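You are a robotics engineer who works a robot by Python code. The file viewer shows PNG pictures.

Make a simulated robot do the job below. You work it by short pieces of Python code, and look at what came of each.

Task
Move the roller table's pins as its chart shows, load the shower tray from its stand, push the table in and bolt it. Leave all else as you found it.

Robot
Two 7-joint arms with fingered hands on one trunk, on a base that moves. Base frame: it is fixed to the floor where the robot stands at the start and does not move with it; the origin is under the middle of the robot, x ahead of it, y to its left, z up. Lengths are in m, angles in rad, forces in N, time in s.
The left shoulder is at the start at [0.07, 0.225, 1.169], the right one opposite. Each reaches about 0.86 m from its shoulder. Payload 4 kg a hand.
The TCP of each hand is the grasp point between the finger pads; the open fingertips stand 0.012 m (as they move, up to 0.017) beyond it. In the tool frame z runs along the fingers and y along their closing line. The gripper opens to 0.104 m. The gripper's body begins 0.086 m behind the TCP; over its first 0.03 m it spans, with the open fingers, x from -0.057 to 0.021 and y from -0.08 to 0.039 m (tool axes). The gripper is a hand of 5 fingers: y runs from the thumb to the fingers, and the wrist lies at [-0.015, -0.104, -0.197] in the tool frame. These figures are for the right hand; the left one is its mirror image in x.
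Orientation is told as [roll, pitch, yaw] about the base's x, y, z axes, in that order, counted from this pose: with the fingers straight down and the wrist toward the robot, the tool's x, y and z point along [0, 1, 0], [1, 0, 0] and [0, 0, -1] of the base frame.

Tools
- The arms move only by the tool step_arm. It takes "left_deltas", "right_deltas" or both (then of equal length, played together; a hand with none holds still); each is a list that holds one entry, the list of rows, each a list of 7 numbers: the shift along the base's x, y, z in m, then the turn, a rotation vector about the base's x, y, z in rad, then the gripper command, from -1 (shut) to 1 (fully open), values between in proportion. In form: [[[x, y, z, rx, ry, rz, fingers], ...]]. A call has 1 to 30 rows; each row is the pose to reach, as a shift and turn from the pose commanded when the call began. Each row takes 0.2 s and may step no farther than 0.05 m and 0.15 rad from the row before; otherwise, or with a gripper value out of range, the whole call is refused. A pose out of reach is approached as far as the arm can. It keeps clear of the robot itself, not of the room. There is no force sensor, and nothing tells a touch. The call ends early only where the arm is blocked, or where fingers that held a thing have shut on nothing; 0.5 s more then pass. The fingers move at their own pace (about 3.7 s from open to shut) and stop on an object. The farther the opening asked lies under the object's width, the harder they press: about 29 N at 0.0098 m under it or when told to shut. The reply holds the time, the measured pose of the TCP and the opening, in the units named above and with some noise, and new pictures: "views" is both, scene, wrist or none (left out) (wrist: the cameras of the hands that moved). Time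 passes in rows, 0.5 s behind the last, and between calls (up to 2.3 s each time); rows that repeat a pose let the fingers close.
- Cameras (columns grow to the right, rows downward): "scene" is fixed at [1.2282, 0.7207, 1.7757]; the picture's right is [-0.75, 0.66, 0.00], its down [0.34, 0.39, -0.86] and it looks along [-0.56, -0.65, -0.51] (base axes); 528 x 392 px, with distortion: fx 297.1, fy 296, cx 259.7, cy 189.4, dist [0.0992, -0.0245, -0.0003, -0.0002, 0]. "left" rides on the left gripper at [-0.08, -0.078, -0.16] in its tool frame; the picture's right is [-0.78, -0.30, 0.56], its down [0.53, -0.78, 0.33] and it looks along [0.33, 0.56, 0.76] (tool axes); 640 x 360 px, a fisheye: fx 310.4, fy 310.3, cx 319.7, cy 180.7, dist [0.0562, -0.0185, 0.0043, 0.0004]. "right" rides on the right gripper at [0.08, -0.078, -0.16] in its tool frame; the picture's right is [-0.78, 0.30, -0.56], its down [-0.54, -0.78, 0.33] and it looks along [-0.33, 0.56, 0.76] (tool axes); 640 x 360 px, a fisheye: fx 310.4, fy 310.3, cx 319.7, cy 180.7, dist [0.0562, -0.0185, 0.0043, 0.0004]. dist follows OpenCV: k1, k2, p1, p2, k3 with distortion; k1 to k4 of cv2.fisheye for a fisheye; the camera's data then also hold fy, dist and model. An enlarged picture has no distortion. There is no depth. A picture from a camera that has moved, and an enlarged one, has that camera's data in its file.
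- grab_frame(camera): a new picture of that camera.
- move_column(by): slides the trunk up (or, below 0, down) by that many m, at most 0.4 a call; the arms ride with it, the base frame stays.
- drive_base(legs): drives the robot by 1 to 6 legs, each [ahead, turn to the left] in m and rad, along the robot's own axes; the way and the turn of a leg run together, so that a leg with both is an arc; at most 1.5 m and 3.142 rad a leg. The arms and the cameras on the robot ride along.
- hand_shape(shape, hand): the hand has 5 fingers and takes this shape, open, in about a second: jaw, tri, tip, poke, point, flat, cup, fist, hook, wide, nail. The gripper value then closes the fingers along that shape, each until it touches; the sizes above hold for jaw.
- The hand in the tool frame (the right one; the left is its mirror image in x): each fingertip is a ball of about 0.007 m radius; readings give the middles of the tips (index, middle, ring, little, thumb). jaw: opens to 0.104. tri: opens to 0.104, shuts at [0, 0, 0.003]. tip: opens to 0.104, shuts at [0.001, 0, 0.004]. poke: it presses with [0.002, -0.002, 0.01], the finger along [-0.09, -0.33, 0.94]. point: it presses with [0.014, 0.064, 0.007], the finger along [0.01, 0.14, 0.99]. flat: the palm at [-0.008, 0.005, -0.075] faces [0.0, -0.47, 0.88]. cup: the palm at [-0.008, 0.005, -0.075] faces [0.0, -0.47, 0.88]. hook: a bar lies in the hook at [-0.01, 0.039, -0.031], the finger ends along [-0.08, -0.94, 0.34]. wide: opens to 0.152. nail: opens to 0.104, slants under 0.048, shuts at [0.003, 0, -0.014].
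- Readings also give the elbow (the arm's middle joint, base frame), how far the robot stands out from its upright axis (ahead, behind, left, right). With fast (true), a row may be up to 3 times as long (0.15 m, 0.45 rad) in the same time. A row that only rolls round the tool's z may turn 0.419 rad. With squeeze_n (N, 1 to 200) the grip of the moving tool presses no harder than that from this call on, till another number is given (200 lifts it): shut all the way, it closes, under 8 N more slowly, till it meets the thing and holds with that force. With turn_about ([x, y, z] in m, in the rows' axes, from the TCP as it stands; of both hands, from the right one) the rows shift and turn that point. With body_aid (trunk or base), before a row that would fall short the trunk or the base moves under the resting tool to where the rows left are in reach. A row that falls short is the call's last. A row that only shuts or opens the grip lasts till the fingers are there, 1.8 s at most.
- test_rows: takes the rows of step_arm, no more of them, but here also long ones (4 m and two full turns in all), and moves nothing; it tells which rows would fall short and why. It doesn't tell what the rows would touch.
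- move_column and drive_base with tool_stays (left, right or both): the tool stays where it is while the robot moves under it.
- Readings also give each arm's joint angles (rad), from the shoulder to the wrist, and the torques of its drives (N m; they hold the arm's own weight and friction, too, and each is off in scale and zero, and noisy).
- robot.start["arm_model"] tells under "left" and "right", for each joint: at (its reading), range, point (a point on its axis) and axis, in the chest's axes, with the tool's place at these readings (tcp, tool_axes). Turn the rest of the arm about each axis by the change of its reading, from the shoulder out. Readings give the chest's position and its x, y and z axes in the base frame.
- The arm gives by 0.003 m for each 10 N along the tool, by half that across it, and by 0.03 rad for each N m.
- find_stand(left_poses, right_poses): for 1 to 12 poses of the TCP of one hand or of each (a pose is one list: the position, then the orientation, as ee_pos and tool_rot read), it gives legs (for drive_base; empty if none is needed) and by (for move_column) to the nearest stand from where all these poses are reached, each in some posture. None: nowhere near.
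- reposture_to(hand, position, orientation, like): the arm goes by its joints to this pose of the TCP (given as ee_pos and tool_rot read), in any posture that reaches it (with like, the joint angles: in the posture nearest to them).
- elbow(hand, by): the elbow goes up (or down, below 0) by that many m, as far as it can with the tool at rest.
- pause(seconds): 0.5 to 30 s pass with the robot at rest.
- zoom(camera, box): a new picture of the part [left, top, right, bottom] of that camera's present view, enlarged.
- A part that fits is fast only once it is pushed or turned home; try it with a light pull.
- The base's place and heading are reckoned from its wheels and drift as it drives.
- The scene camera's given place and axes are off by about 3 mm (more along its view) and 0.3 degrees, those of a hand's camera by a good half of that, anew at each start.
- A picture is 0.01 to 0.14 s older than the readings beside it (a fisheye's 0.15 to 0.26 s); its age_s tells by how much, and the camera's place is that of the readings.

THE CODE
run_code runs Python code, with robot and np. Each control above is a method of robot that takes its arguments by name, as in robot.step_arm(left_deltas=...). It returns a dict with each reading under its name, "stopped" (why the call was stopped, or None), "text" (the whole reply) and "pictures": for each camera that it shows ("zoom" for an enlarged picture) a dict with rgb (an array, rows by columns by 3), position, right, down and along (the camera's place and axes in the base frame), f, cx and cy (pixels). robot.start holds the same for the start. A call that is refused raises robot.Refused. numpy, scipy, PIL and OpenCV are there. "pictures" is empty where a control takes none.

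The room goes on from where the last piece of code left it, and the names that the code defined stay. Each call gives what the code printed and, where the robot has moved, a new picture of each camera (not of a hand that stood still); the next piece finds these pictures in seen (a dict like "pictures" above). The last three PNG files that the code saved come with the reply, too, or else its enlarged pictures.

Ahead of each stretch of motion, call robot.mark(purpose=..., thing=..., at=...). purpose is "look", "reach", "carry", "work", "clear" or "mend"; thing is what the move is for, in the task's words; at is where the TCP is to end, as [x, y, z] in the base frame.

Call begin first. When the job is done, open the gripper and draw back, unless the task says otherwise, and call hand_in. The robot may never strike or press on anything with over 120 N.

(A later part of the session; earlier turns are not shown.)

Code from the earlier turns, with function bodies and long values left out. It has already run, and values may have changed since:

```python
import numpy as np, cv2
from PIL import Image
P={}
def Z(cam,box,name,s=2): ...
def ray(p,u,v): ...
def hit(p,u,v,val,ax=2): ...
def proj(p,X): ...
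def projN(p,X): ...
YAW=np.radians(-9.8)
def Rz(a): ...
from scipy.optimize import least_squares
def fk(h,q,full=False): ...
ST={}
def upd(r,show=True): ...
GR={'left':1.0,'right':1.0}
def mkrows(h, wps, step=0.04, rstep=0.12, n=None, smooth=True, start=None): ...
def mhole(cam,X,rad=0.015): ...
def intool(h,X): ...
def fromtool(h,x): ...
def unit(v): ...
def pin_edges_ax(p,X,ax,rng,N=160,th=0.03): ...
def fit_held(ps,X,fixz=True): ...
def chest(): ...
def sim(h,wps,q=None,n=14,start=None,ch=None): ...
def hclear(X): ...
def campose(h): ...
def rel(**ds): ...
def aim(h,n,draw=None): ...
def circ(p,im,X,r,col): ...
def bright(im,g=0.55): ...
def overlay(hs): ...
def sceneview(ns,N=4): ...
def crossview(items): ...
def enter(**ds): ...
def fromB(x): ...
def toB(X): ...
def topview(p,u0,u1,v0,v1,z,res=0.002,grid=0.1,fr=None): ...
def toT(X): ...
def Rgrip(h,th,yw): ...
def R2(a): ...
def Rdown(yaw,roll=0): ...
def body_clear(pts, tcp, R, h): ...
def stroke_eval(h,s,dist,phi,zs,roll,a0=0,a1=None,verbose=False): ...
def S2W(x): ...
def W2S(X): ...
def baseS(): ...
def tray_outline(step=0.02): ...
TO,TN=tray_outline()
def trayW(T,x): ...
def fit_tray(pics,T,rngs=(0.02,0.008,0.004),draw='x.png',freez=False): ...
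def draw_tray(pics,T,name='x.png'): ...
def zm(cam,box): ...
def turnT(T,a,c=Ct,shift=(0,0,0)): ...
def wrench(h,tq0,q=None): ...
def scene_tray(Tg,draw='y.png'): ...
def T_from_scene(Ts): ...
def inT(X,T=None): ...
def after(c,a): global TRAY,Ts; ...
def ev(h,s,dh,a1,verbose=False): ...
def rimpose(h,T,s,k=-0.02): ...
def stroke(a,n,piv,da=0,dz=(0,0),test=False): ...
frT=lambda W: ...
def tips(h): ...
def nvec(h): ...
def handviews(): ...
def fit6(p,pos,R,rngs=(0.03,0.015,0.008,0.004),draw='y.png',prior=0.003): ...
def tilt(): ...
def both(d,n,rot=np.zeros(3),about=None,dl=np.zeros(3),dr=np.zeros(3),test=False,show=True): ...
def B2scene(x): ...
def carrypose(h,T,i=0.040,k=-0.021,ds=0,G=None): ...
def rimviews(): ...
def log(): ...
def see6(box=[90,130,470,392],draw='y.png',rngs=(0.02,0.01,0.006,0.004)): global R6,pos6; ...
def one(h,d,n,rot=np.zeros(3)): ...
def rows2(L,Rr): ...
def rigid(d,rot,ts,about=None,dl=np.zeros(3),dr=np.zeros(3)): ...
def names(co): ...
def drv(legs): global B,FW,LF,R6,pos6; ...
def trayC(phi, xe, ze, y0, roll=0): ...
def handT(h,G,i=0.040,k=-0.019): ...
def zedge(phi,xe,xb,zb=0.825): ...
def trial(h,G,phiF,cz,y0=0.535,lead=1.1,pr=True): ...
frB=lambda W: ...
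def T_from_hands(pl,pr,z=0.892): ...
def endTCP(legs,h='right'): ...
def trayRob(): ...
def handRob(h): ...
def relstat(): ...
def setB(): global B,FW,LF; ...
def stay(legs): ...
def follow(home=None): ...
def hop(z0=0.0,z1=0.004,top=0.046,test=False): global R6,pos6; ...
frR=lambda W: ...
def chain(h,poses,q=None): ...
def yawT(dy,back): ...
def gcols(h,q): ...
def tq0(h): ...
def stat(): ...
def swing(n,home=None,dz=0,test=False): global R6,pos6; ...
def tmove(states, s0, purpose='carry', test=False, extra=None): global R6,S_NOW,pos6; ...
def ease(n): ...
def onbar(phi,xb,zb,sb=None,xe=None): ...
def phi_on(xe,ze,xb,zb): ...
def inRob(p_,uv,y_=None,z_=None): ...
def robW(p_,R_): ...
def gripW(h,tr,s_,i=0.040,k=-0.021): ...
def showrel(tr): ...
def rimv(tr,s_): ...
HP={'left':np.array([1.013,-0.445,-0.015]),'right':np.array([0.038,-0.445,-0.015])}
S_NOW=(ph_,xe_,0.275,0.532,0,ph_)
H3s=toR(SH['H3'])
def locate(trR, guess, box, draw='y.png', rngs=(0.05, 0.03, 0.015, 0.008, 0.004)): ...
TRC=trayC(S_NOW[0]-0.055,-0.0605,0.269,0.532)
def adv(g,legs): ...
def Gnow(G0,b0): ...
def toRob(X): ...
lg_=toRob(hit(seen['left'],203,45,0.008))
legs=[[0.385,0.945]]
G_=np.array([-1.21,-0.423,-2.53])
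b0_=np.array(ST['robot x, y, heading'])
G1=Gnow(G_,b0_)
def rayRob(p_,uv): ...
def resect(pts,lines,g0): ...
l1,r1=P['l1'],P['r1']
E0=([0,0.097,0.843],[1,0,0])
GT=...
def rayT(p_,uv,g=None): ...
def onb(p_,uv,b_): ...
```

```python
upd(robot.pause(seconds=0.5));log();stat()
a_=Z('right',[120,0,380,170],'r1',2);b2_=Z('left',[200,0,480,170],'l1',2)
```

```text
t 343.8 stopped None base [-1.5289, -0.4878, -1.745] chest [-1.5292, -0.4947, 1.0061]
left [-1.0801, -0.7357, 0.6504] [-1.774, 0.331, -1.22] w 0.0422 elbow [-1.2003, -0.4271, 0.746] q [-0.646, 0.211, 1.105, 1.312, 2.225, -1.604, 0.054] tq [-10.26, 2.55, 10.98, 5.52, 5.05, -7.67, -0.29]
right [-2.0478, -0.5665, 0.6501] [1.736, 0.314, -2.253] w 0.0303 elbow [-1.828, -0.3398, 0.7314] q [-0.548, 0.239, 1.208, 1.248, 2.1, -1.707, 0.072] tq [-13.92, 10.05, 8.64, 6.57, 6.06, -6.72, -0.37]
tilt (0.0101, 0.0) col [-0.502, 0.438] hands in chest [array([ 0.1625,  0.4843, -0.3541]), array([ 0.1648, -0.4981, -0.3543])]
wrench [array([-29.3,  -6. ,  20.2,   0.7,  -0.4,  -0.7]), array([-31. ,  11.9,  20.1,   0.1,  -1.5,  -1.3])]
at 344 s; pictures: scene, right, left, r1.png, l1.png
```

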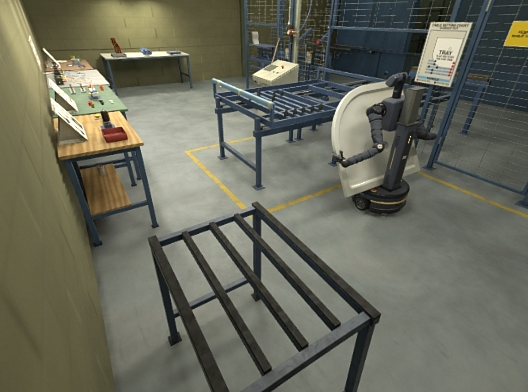

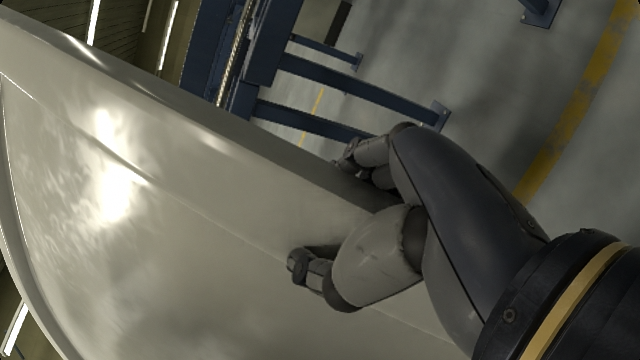

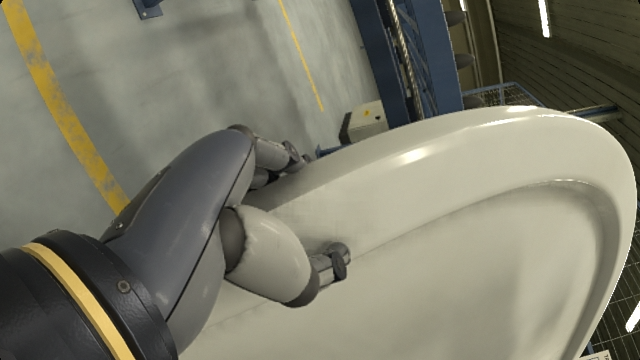

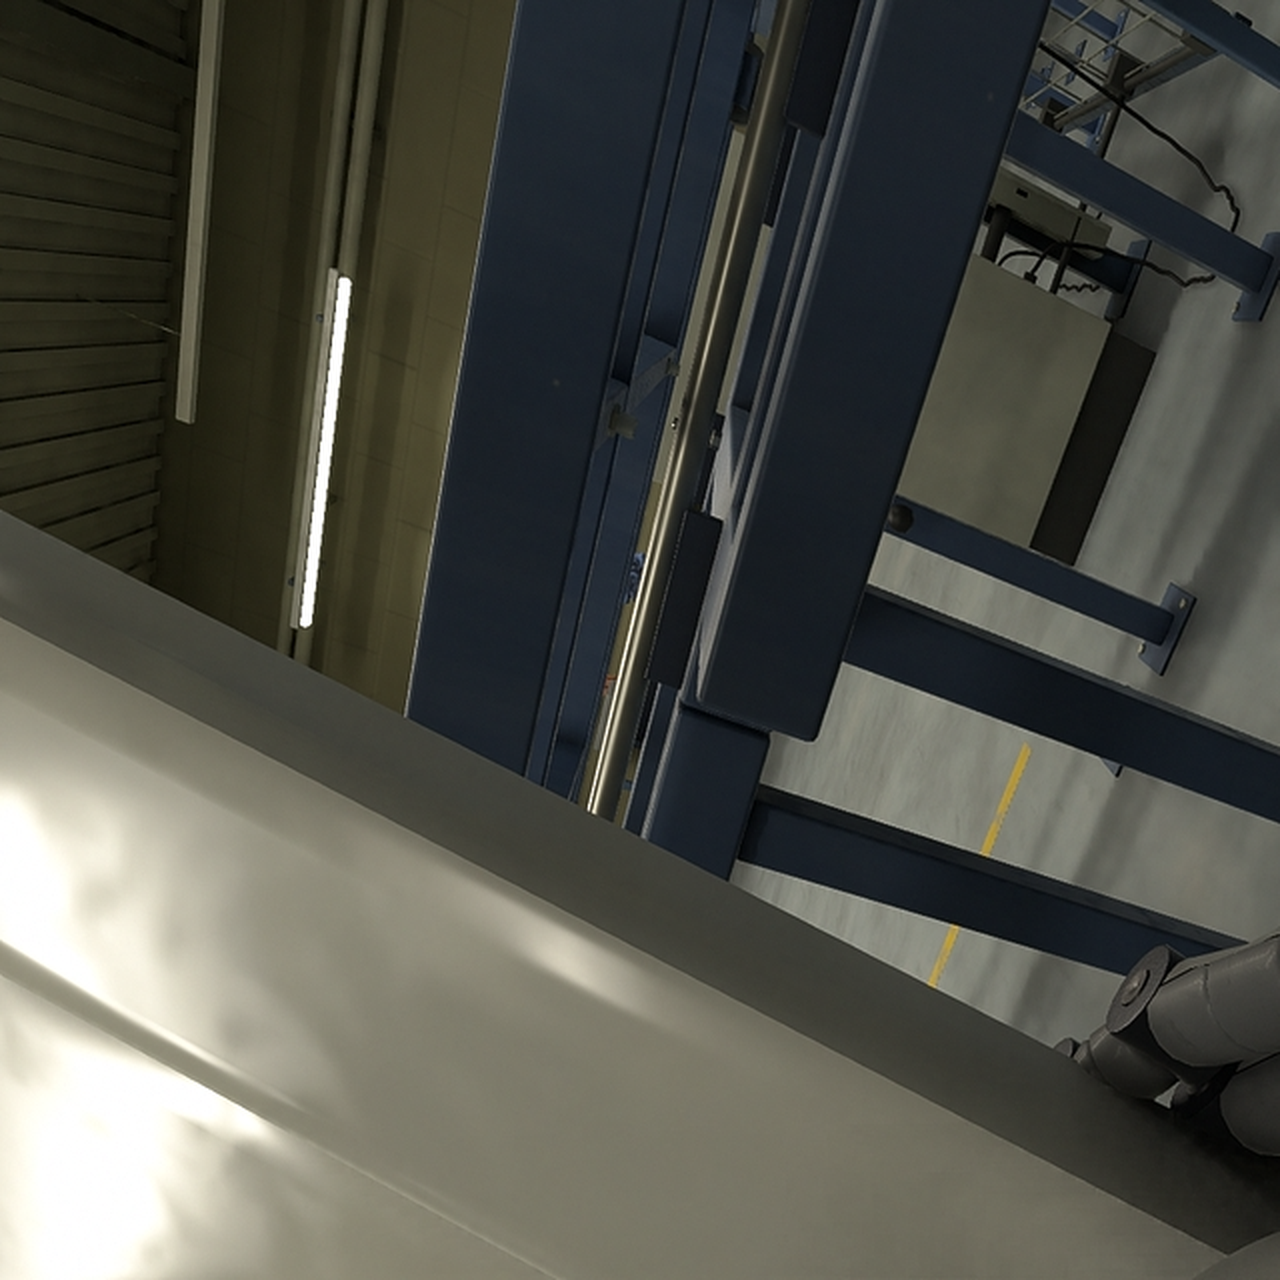

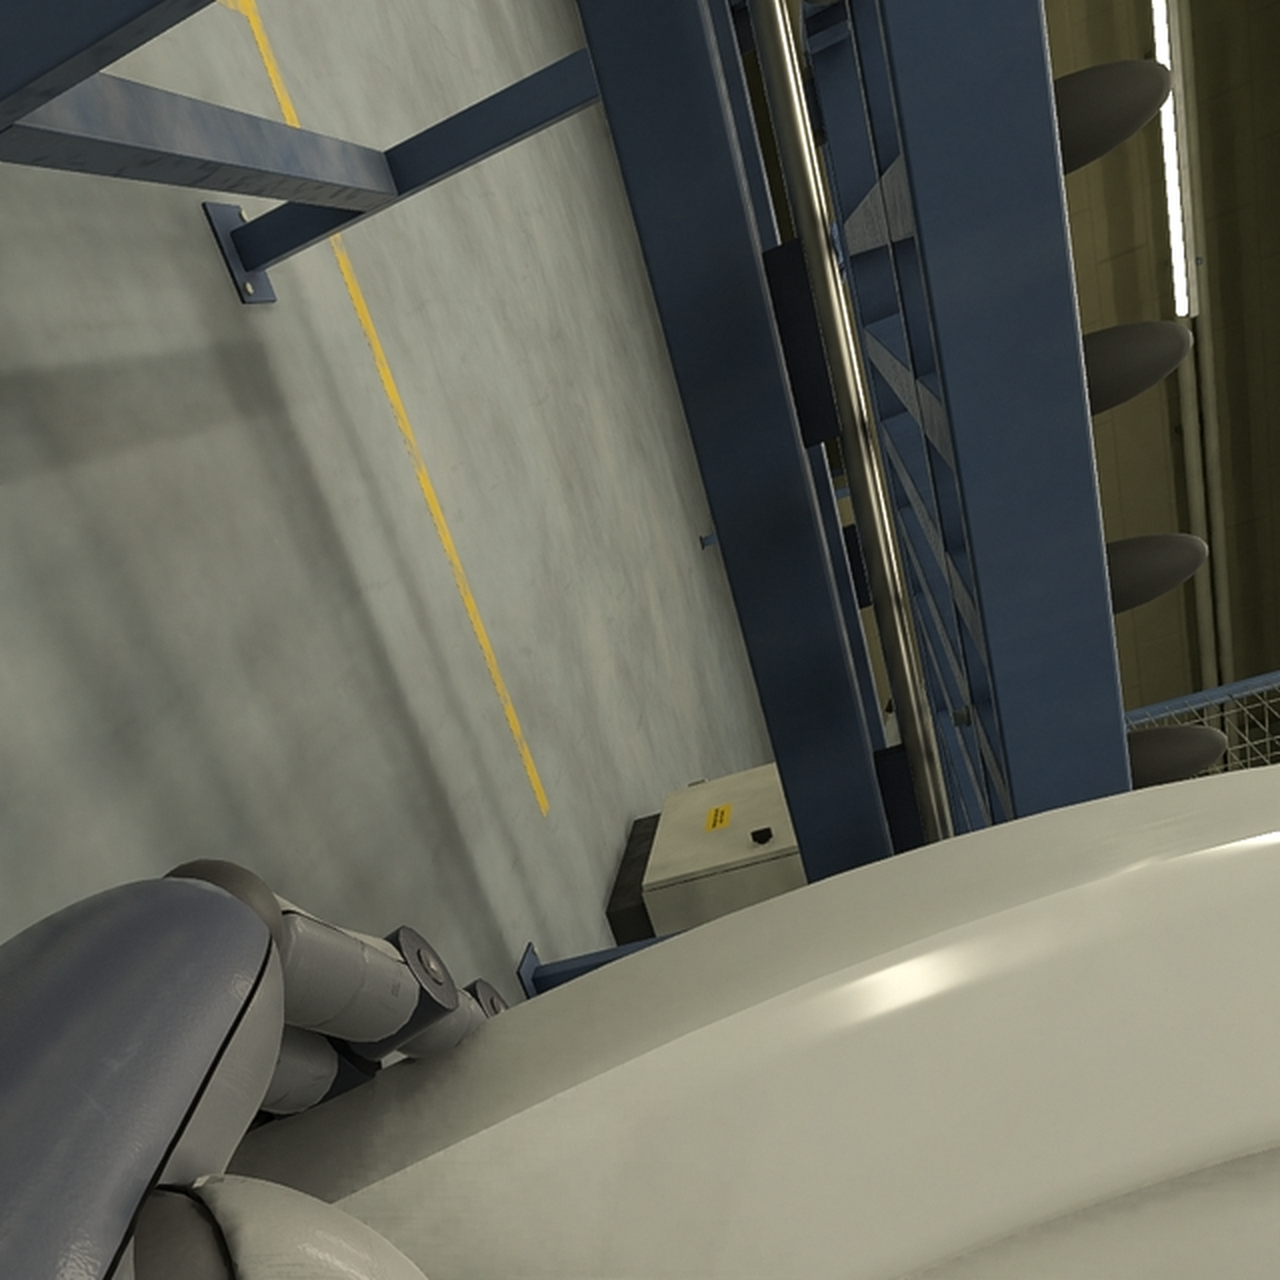

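```python
l1,r1=P['l1'],P['r1']
GT=resect([(l1,(1171,78),[0.225,0,0.912]),(l1,(1191,338),[0.111,0,0.912]),(l1,(1208,551),[0,0,0.912]),(l1,(1227,743),[-0.113,0.0155,0.912])],[(l1,(1043,0),*E0),(l1,(1131,785),*E0),(r1,(519,10),*E0),(r1,(406,714),*E0),(r1,(900,833),[-0.728,-0.10,0],[0,0,1]),(r1,(900,906),[-0.678,-0.10,0],[0,0,1])],[-0.4,0.8,-np.pi/2]);BT=np.array(ST['robot x, y, heading'])
print('leg edge',onb(r1,(900,906),-0.10),'outer beam corner',onb(r1,(700,702),0.147))
print('knob ray',[onb(r1,(899,517),b_) for b_ in (-0.3,-0.6,-0.8,-1.0)],'rod top',[onb(r1,(674,424),b_) for b_ in (-0.3,-0.6,-0.8,-1.0)])
KN=[rayT(r1,(899,517))];RODR=[rayT(r1,(674,424))]
for h in GR: print(h,handRob(h)[0])
```

```text
a,b,dheading [-0.4048  0.8646 -0.0017] res 0.02910663062139113
leg edge [-0.6459 -0.1     0.4752] outer beam corner [-0.8257  0.147   0.6833]
knob ray [array([-0.9005, -0.3   ,  0.5415]), array([-0.8682, -0.6   ,  0.4933]), array([-0.8467, -0.8   ,  0.4612]), array([-0.8251, -1.    ,  0.429 ])] rod top [array([-0.9002, -0.3   ,  0.7293]), array([-0.8678, -0.6   ,  0.731 ]), array([-0.8462, -0.8   ,  0.732 ]), array([-0.8246, -1.    ,  0.7331])]
left [0.1664 0.485  0.6504]
right [ 0.1674 -0.4974  0.6501]
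at 344 s; pictures: none, as the robot has not moved
```

```python
GT=resect([(l1,(1171,78),[0.225,0,0.912]),(l1,(1191,338),[0.111,0,0.912]),(l1,(1208,551),[0,0,0.912]),(l1,(1227,743),[-0.113,0.0155,0.912])],[(l1,(1043,0),*E0),(l1,(1131,785),*E0),(r1,(519,10),*E0),(r1,(406,714),*E0)],[-0.4,0.8,-np.pi/2])
def T2S(X): return (np.array(X)+H3s)@Rz(YAW).T
def drawrob(g,box,name='s1'):
    q_=Z('scene',box,name,2);im=np.array(Image.fromarray(bright(q_['rgb'],0.6)).resize((1056,786),Image.LANCZOS));c,Cx=chest()
    R2T=lambda X:np.array(X)@Rz(g[2]).T+[g[0],g[1],0]
    for h in GR:
        pts=fk(h,np.array(ST[h+'_joint angles']),True)[2]
        for j,r_ in [(3,0.052),(5,0.04)]:
            X=T2S(R2T(toRob(c+Cx@pts[j])));u_,v_=proj(q_,X);cv2.circle(im,(int(u_),int(v_)),int(r_*2*q_['f']/((X-q_['position'])@q_['along'])),(255,0,0),1)
    for t_ in np.linspace(0,2*np.pi,60):
        u_,v_=proj(q_,T2S(R2T([0.267*np.cos(t_),0.267*np.sin(t_),0.245])));cv2.circle(im,(int(u_),int(v_)),1,(255,0,0),-1)
    Image.fromarray(im).save(name+'.png')
drawrob(GT,[325,115,445,220])
```

```text
a,b,dheading [-0.3442  0.9223 -0.0508] res 0.016559977978873375
at 344 s; pictures: s1.png
```

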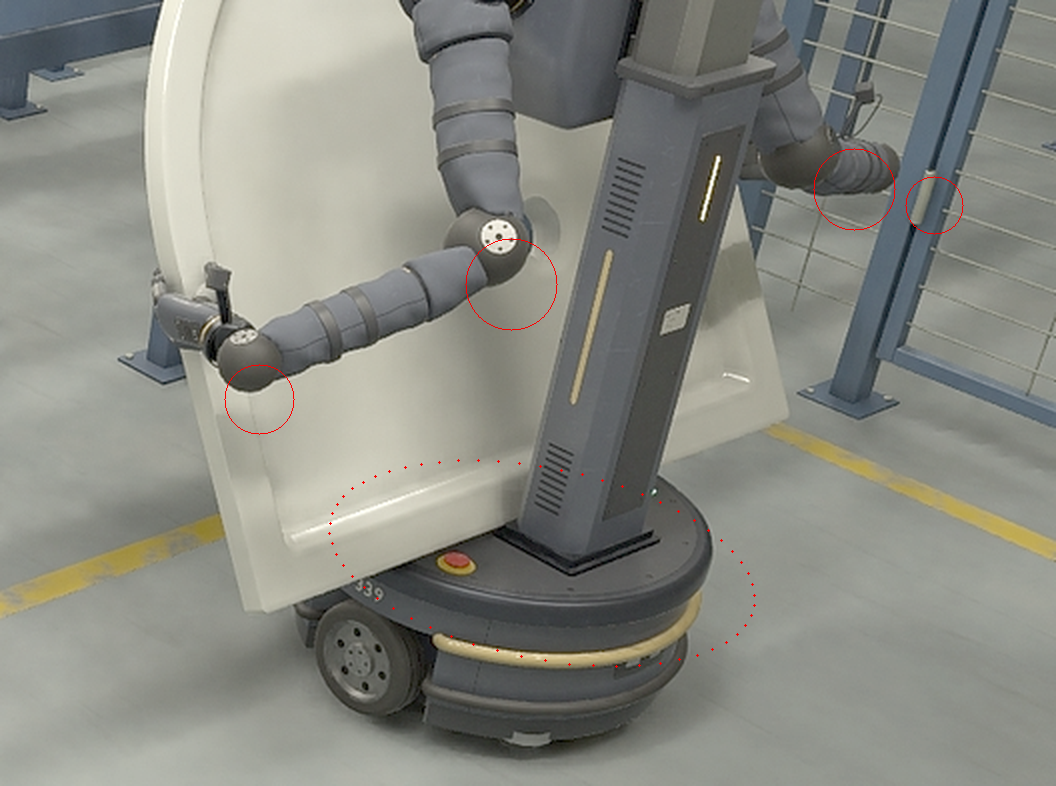

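```python
def fitballs(q_,obs_,g0):
    c,Cx=chest();Xs_=[toRob(c+Cx@fk(h,np.array(ST[h+'_joint angles']),True)[2][j]) for h,j,uv in obs_]
    r=least_squares(lambda g:np.concatenate([np.array(proj(q_,T2S(Rz(g[2])@X+[g[0],g[1],0])))-o[2] for X,o in zip(Xs_,obs_)]),g0,x_scale=1e-3);print('a,b,dh',r.x+[0,0,np.pi/2],r.fun.round(1));return r.x
GT=fitballs(P['s1'],[('left',5,(249,360)),('left',3,(492,247)),('right',3,(797,152)),('right',5,(872,166))],[-0.4,0.8,-np.pi/2])
drawrob(GT,[325,115,445,220])
print([onb(l1,uv,0) for uv in [(1171,78),(1191,338),(1208,551)]],onb(l1,(1043,0),0.097),onb(l1,(1131,785),0.097),onb(r1,(519,10),0.097),onb(r1,(406,714),0.097),onb(r1,(900,906),-0.10))
```

```text
a,b,dh [-0.4059  0.818  -0.0014] [ 2.   1.8 -3.9 -0.9  3.5 -1.  -1.4 -0.4]
[array([0.2207, 0.    , 0.8902]), array([0.108 , 0.    , 0.8909]), array([-0.0013,  0.    ,  0.892 ])] [0.2623 0.097  0.8246] [-0.0885  0.097   0.8256] [-1.0699  0.097   0.8183] [-0.7706  0.097   0.8216] [-0.6656 -0.1     0.4876]
at 344 s; pictures: s1.png
```

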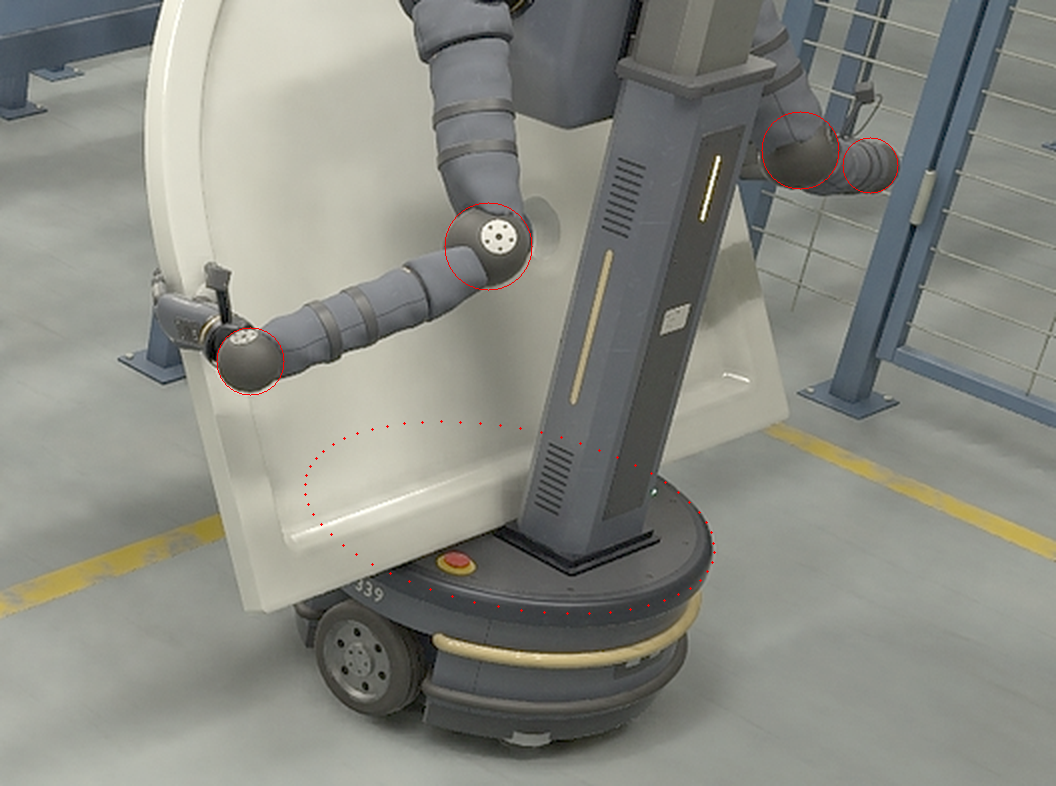

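```python
BT=np.array(ST['robot x, y, heading'])
legs=[[0.212,0]]
robot.mark(purpose="carry",thing="shower tray",at=endTCP(legs))
drv(legs);print(Gnow(GT,BT)+[0,0,np.pi/2])
for h in GR: print(h,handRob(h)[0])
drawrob(Gnow(GT,BT),[310,105,430,210])
```

```text
t 346.1 stopped None base [-1.5644, -0.701, -1.746] chest [-1.5632, -0.7024, 1.0062]
left [-1.1154, -0.9438, 0.6534] [-1.773, 0.326, -1.224] w 0.0422 elbow [-1.2334, -0.6383, 0.7456] q [-0.648, 0.211, 1.107, 1.314, 2.227, -1.606, 0.054] tq [-9.75, 2.27, 10.18, 5.72, 4.46, -6.69, -0.3]
right [-2.0839, -0.7737, 0.6502] [1.742, 0.308, -2.254] w 0.0299 elbow [-1.8608, -0.5512, 0.7332] q [-0.55, 0.239, 1.21, 1.248, 2.103, -1.709, 0.073] tq [-13.24, 8.72, 8.08, 7.07, 5.51, -6.19, -0.35]
tilt (0.0069, 0.0002) col [-0.502, 0.438] hands in chest [array([ 0.1608,  0.4833, -0.3518]), array([ 0.1647, -0.4999, -0.3548])]
wrench [array([-25.2,  -6.9,  18.3,   0.8,  -0. ,  -0.3]), array([-27.9,  15.2,  19.6,  -0.1,  -1. ,  -2. ])]
dt 2.3 moved 0.2161 turn -0.001
[]
[0.049, 0.0181, 0.0253, 0.0558, -0.0133]
[0.0324, 0.0128, 0.0155, 0.0501, -0.0165]
[-0.4042  0.6019 -0.0024]
left [0.1608 0.4844 0.6534]
right [ 0.1621 -0.4989  0.6502]
at 346 s; pictures: scene, right, left, s1.png
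```

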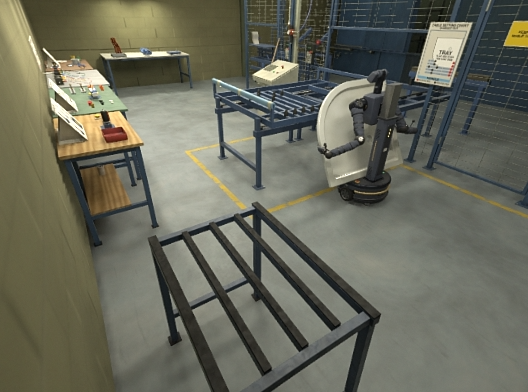

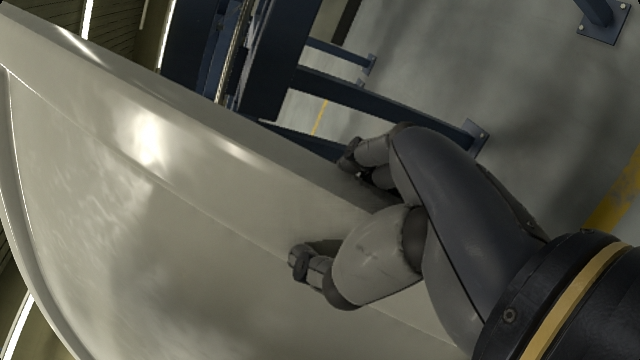

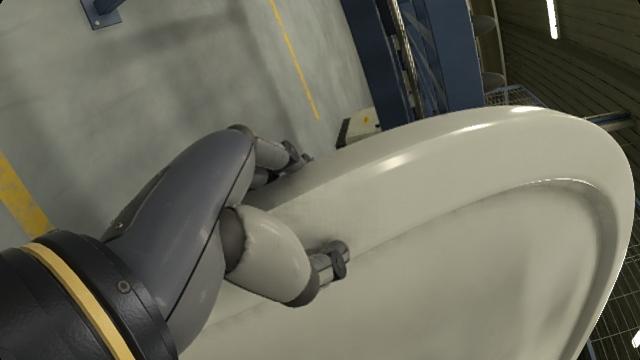

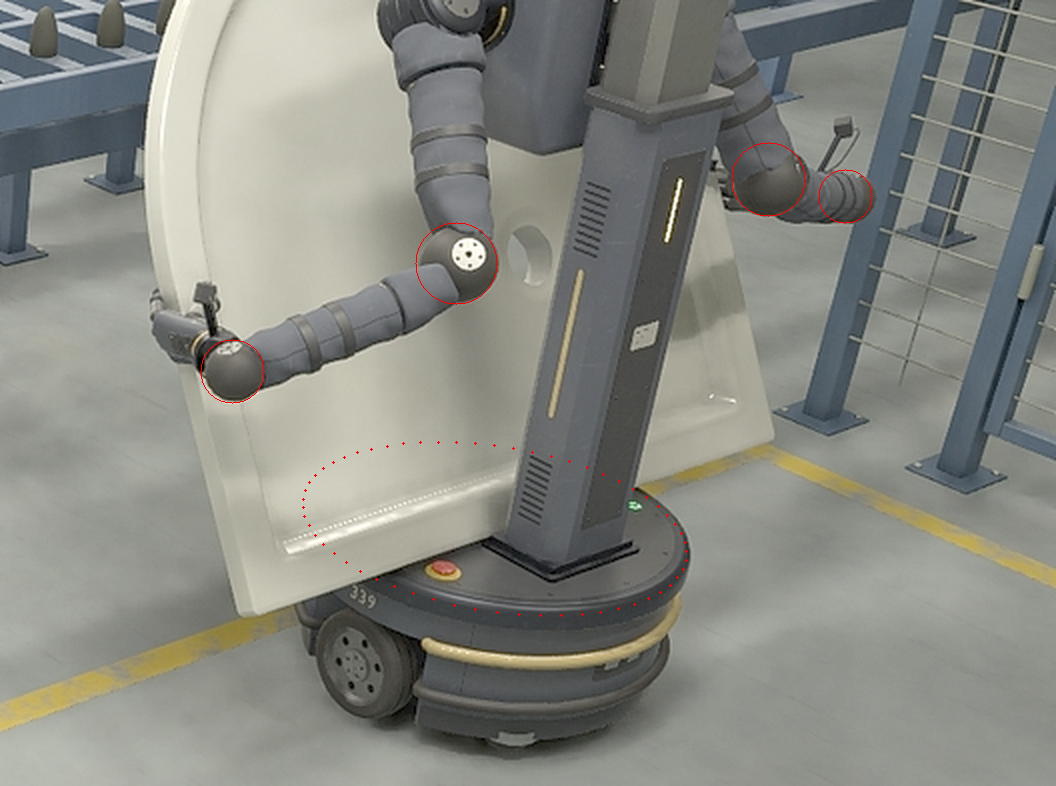

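```python
import inspect
for c in ['scene','left','right']:
    P[c]=robot.grab_frame(camera=c)['pictures'][c]
Image.fromarray(bright(P['scene']['rgb'],0.7)).resize((1056,784),Image.LANCZOS).save('a.png')
Image.fromarray(np.vstack([bright(P['left']['rgb'],0.7),bright(P['right']['rgb'],0.7)])).save('b.png')
g=Gnow(GT,BT);print(g)
print(proj(P['scene'],T2S([g[0],g[1],0.7])))
stat()
print(ST.keys())
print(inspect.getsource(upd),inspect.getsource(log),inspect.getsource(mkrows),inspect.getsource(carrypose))
```

```text
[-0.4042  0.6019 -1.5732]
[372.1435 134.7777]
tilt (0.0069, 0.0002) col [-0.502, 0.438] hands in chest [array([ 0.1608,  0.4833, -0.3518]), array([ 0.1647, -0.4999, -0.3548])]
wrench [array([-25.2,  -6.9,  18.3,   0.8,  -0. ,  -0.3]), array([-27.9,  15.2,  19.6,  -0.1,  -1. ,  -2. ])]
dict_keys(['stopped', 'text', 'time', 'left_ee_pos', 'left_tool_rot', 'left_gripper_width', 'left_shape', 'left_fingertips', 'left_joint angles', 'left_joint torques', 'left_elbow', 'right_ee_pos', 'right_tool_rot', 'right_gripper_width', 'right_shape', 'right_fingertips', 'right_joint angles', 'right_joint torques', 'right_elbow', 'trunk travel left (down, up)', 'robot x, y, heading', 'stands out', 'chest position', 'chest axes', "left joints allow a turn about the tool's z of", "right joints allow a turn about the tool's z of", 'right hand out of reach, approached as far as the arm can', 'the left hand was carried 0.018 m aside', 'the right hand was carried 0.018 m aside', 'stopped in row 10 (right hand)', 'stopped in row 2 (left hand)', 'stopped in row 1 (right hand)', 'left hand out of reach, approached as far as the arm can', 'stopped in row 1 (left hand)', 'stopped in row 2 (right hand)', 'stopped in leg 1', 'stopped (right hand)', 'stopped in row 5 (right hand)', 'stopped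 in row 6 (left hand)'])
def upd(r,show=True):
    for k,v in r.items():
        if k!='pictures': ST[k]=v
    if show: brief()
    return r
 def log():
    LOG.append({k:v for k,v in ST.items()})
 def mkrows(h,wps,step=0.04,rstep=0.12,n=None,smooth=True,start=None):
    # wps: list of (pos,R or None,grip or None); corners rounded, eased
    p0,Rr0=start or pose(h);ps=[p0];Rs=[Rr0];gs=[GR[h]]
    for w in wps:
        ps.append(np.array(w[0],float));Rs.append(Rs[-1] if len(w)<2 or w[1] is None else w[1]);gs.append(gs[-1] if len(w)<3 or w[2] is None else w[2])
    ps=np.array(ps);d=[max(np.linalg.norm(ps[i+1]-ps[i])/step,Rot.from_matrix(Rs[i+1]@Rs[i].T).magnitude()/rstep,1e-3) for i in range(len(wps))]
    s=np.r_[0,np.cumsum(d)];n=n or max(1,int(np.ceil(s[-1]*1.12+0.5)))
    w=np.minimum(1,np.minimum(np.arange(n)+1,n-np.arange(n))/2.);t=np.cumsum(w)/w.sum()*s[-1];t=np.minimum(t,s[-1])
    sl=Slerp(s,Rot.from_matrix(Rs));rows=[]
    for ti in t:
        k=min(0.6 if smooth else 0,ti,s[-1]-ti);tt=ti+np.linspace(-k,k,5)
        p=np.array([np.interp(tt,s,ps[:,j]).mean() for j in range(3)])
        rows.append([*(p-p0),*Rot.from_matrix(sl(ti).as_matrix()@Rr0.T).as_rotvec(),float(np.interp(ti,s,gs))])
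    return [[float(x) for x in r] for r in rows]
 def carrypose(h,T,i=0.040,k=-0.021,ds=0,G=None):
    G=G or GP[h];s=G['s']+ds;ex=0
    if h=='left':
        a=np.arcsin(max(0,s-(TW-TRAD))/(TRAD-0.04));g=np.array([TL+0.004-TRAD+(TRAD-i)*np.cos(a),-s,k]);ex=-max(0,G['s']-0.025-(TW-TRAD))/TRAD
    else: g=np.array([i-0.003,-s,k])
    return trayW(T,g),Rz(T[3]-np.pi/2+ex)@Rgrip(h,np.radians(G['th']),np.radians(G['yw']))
at 346 s; pictures: a.png, b.png
```

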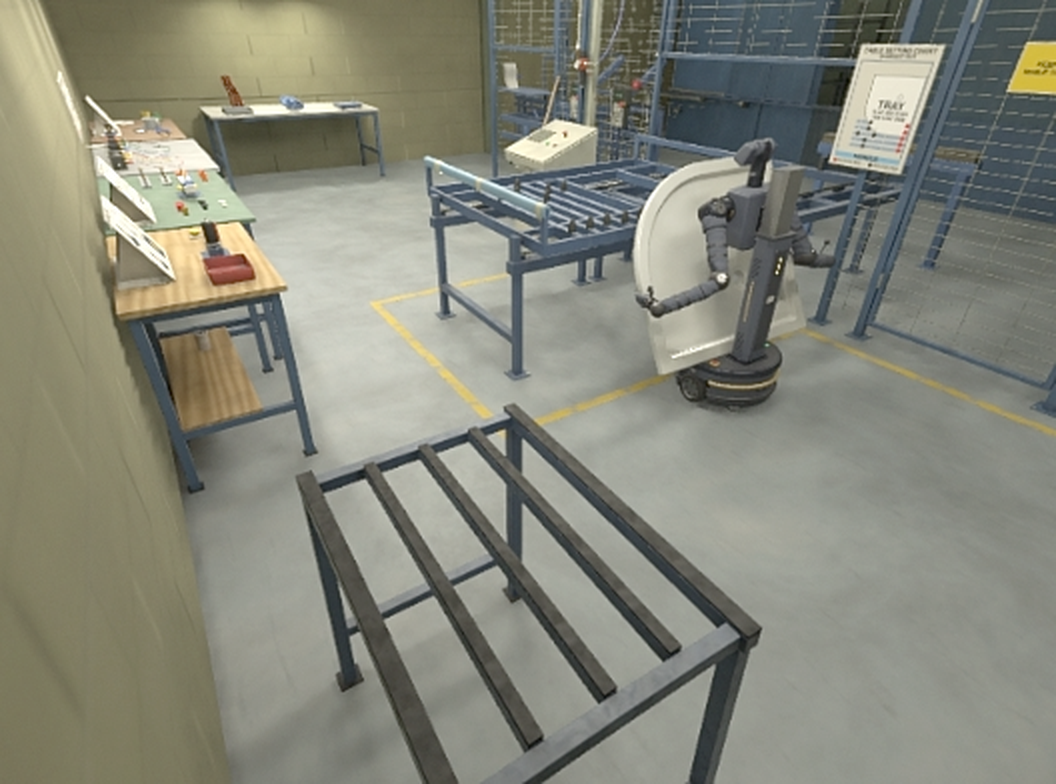

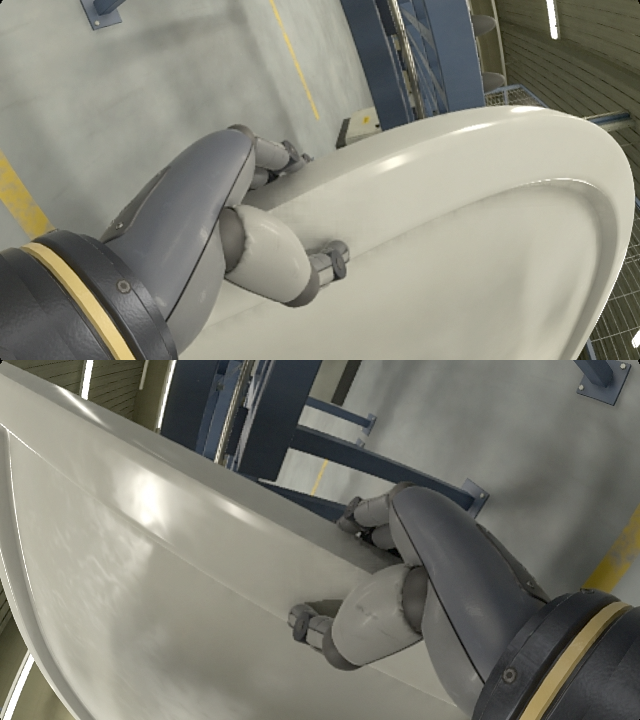

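```python
q=zm('scene',[412,16,492,92]);Image.fromarray(q['rgb']).resize((q['rgb'].shape[1]*2,q['rgb'].shape[0]*2),Image.LANCZOS).save('a.png')
q=zm('scene',[205,60,335,158]);Image.fromarray(bright(q['rgb'],0.6)).resize((1056,784),Image.LANCZOS).save('b.png')
q=zm('scene',[300,60,480,215]);Image.fromarray(bright(q['rgb'],0.6)).resize((q['rgb'].shape[1]*2,q['rgb'].shape[0]*2),Image.LANCZOS).save('c.png')
```

```text
at 346 s; pictures: a.png, b.png, c.png
```

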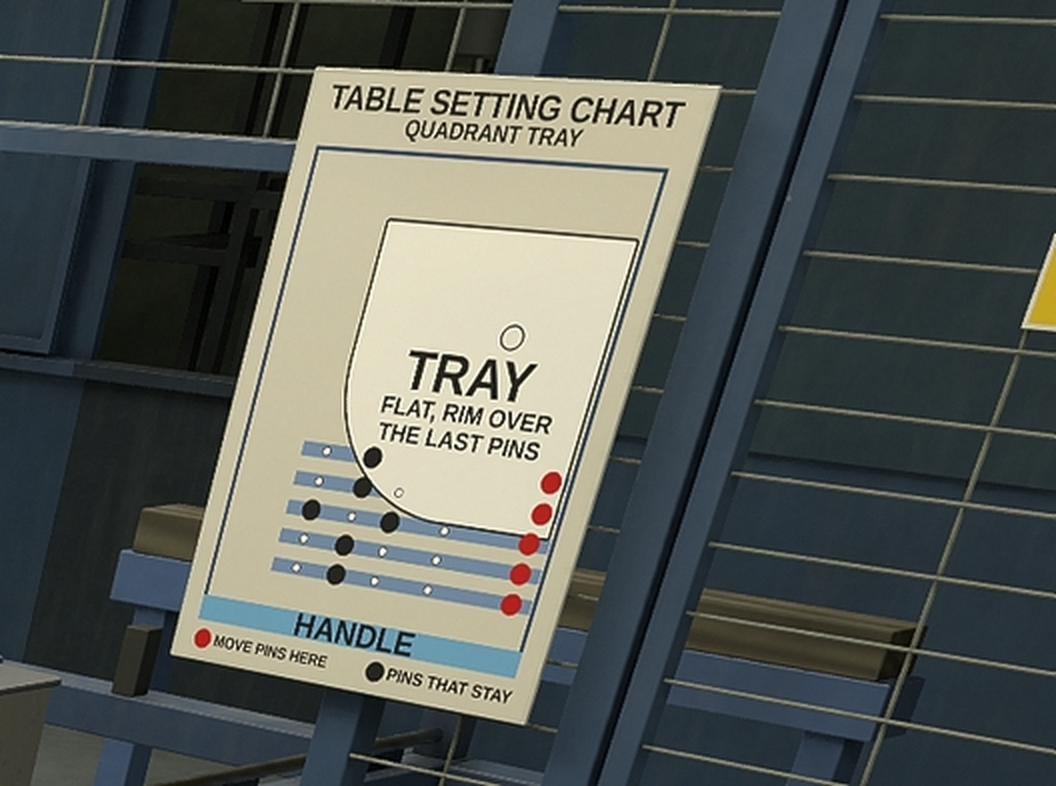

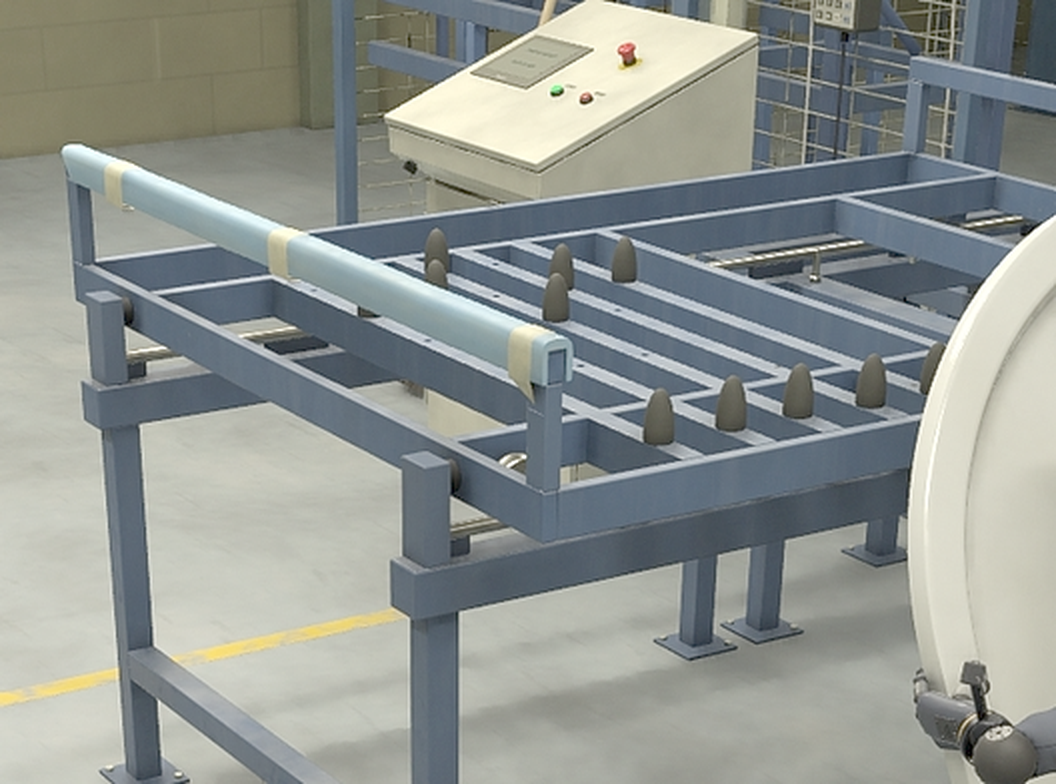

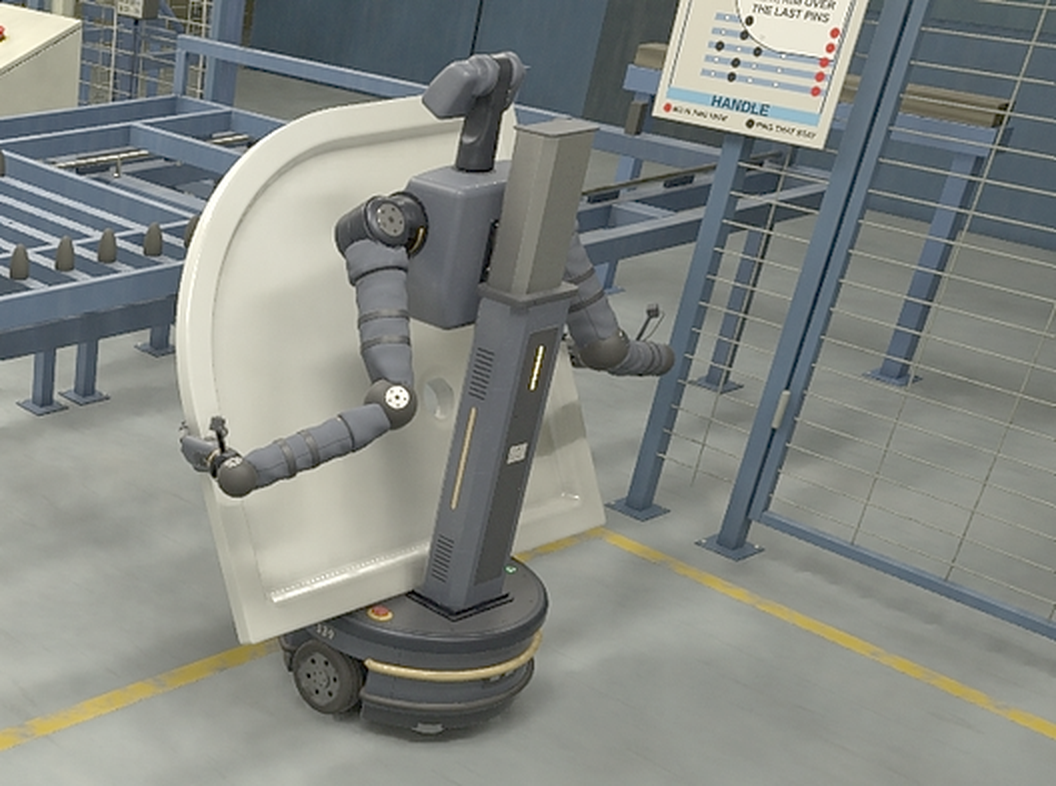

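```python
tr=trayC(1.03,-0.061,0.271,0.532);showrel(tr)
for h in GR: HP[h]=tr[1].T@(handRob(h)[0]-tr[0])
XB=0.505;ph1=phi_on(-0.061,0.275,XB,0.843);print(ph1)
S0=(1.03,-0.061,0.271,0.532,0,0.93)
sts=[(1.03+(0.885-1.03)*t,-0.061,0.271+0.004*t,0.532,0,0.93+(0.90-0.93)*t) for t in ease(12)]
tmove(sts,S0)
```

```text
left [ 1.0164 -0.442   0.0067] [-0.1722 -0.1611 -0.0046] thumb [ 1.0109 -0.4433  0.0192] [0.049, 0.0181, 0.0253, 0.0558, -0.0133]
right [ 0.0331 -0.44    0.0039] [ 0.1819 -0.1541  0.0465] thumb [ 0.0398 -0.4409  0.0195] [0.0324, 0.0128, 0.0155, 0.0501, -0.0165]
0.9021482489004178
every row is in reach
 max step 0.00801930804495211
t 349.0 stopped None base [-1.5644, -0.701, -1.746] chest [-1.5643, -0.704, 1.0059]
left [-1.127, -0.9949, 0.6178] [-1.757, 0.365, -1.214] w 0.0422 elbow [-1.2335, -0.6689, 0.7303] q [-0.539, 0.248, 1.025, 1.244, 2.142, -1.522, 0.044] tq [-7.53, 4.85, 10.25, 8.74, 5.65, -7.71, -0.51]
right [-2.0921, -0.8263, 0.6173] [1.738, 0.357, -2.258] w 0.0304 elbow [-1.8759, -0.58, 0.7208] q [-0.449, 0.271, 1.122, 1.178, 2.016, -1.625, 0.061] tq [-10.56, 15.59, 8.62, 9.73, 7.46, -7.85, -0.93]
tilt (0.0085, 0.0006) col [-0.502, 0.438] hands in chest [array([ 0.2123,  0.4816, -0.3866]), array([ 0.217 , -0.4981, -0.3865])]
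wrench [array([-25.8,  -8.7,  26.3,   1.1,  -0.1,  -0.2]), array([-31.3,   9.6,  28.1,  -0.5,  -1.9,  -0.6])]
left off nominal [-0.0006 -0.0025 -0.0035]
right off nominal [ 0.0008  0.0011 -0.0007]
at 349 s; pictures: scene, right, left
```

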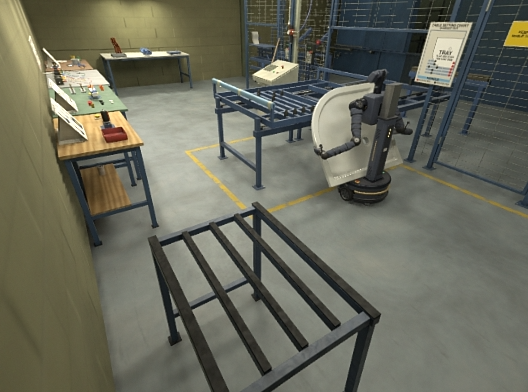

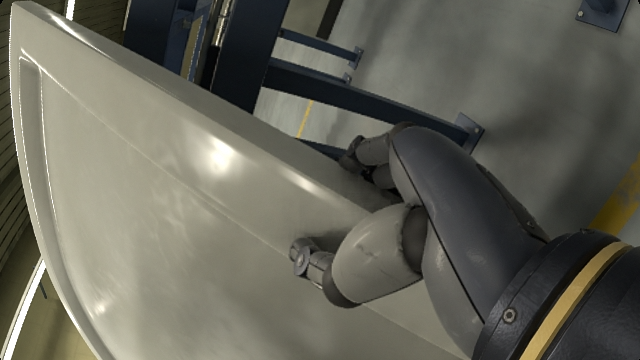

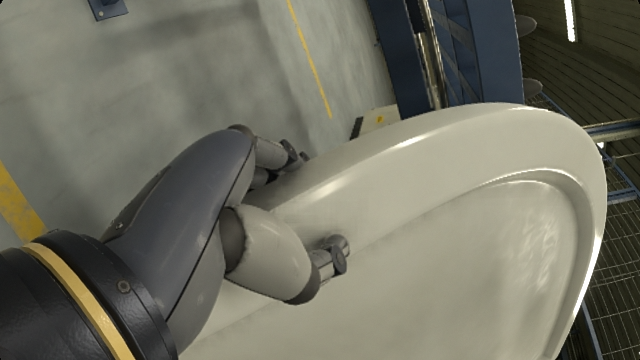

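```python
def rob2T(tr,g=None):
    g=Gnow(GT,BT) if g is None else g;Q=Rz(g[2]);return Q@tr[0]+[g[0],g[1],0],Q@tr[1]
def T2rob(tt,g=None):
    g=Gnow(GT,BT) if g is None else g;Q=Rz(-g[2]);return Q@(tt[0]-[g[0],g[1],0]),Q@tt[1]
def drawT(tt,box,name='y.png',q_=None):
    q_=q_ or zm('scene',box);im=np.array(Image.fromarray(bright(q_['rgb'],0.7)).resize((q_['rgb'].shape[1]*2,q_['rgb'].shape[0]*2),Image.LANCZOS))
    for pts,col in [(TO,(255,0,0)),(TO+[0,0,-0.033],(0,255,0))]:
        for u_,v_ in projN(q_,T2S(pts@tt[1].T+tt[0])): cv2.circle(im,(int((u_*2+.5)*16),int((v_*2+.5)*16)),16,col,-1,cv2.LINE_AA,4)
    Image.fromarray(im).save(name);return q_
tt=rob2T(trayC(0.912,-0.061,0.275,0.532))
drawT(tt,[300,70,420,200]);drawT(tt,[310,70,398,136],'x.png');print(len(TO))
```

```text
192
at 349 s; pictures: y.png, x.png
```

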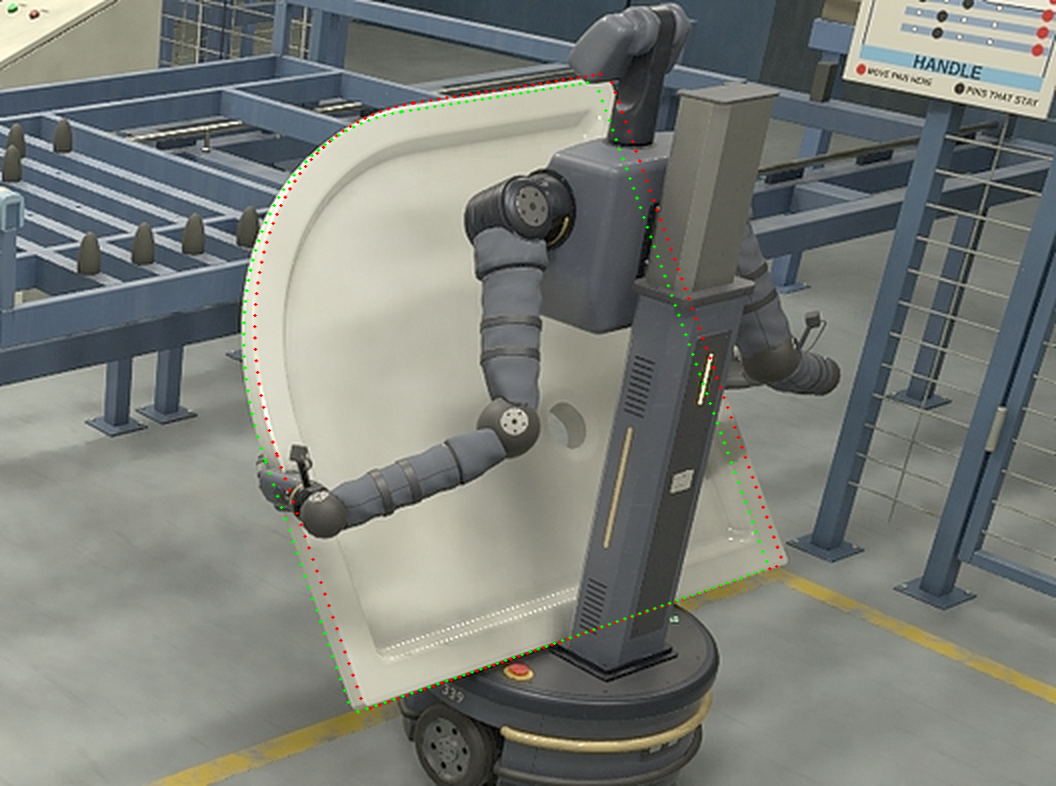

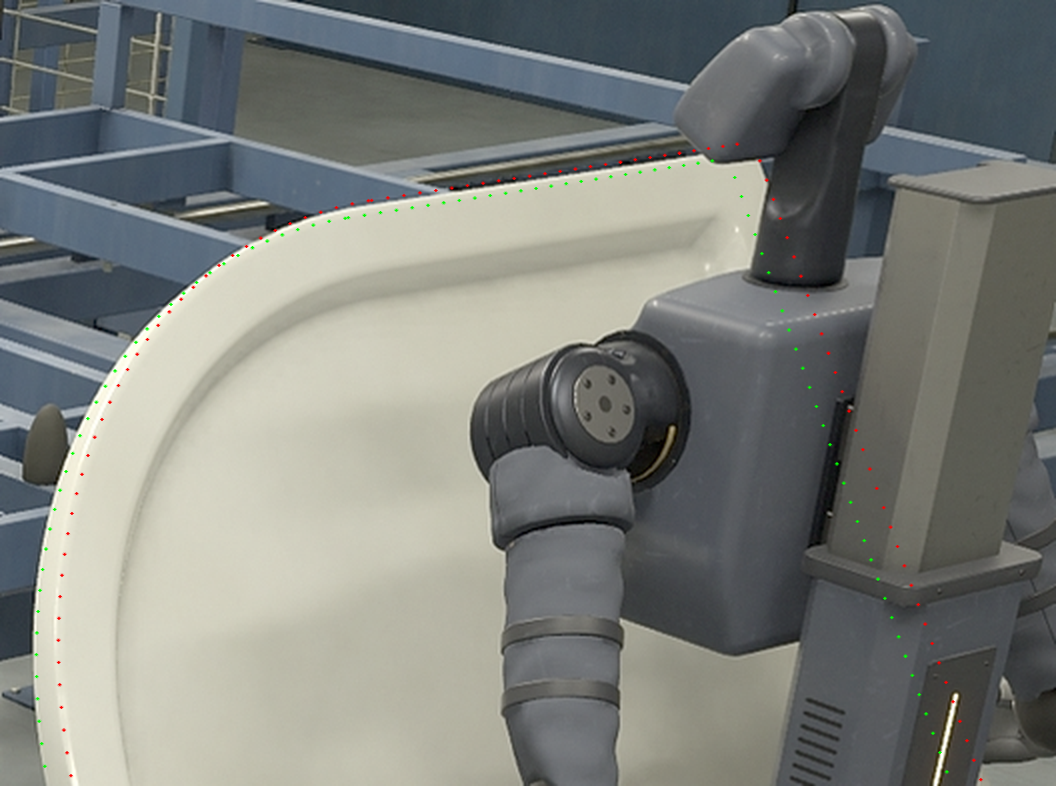

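```python
S0=S_NOW
sts=[(S0[0]-0.045*t,-0.061,0.275,0.532,0,S0[5]) for t in ease(6)]
tmove(sts,S0);showrel(trayC(0.902,-0.061,0.275,0.532))
```

```text
every row is in reach
 max step 0.004973353785113231
t 350.7 stopped None base [-1.5644, -0.7008, -1.746] chest [-1.5635, -0.698, 1.0065]
left [-1.1261, -1.0028, 0.6112] [-1.752, 0.353, -1.206] w 0.0418 elbow [-1.2299, -0.6796, 0.7252] q [-0.513, 0.251, 1.012, 1.222, 2.124, -1.504, 0.023] tq [-3.65, 4.61, 5.2, 7.07, 2.71, -2.87, -0.41]
right [-2.093, -0.834, 0.6106] [1.737, 0.34, -2.268] w 0.0297 elbow [-1.8806, -0.5912, 0.7201] q [-0.419, 0.276, 1.11, 1.141, 2.005, -1.614, 0.031] tq [-5.37, 12.69, 3.74, 6.91, 2.77, -2.86, -0.97]
tilt (0.0025, 0.0001) col [-0.502, 0.438] hands in chest [array([ 0.2239,  0.4842, -0.3948]), array([ 0.2282, -0.4973, -0.3953])]
wrench [array([-4.6, -6.2,  9.4,  1.1,  0.4,  0.4]), array([-9.8,  7. ,  5.7, -0.7, -1.1, -1. ])]
left off nominal [-0.0081 -0.0002  0.0026]
right off nominal [-0.0064  0.0016  0.0054]
left [ 1.0162 -0.4386 -0.0128] [-0.1608 -0.2558 -0.0102] thumb [ 1.0114 -0.4419  0.0019] [0.0463, 0.0121, 0.0245, 0.0561, -0.014]
right [ 0.0347 -0.4396 -0.015 ] [ 0.1748 -0.2531  0.0391] thumb [ 0.0401 -0.4432  0.0013] [0.0341, 0.0092, 0.0162, 0.041, -0.0154]
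at 351 s; pictures: scene, right, left
```

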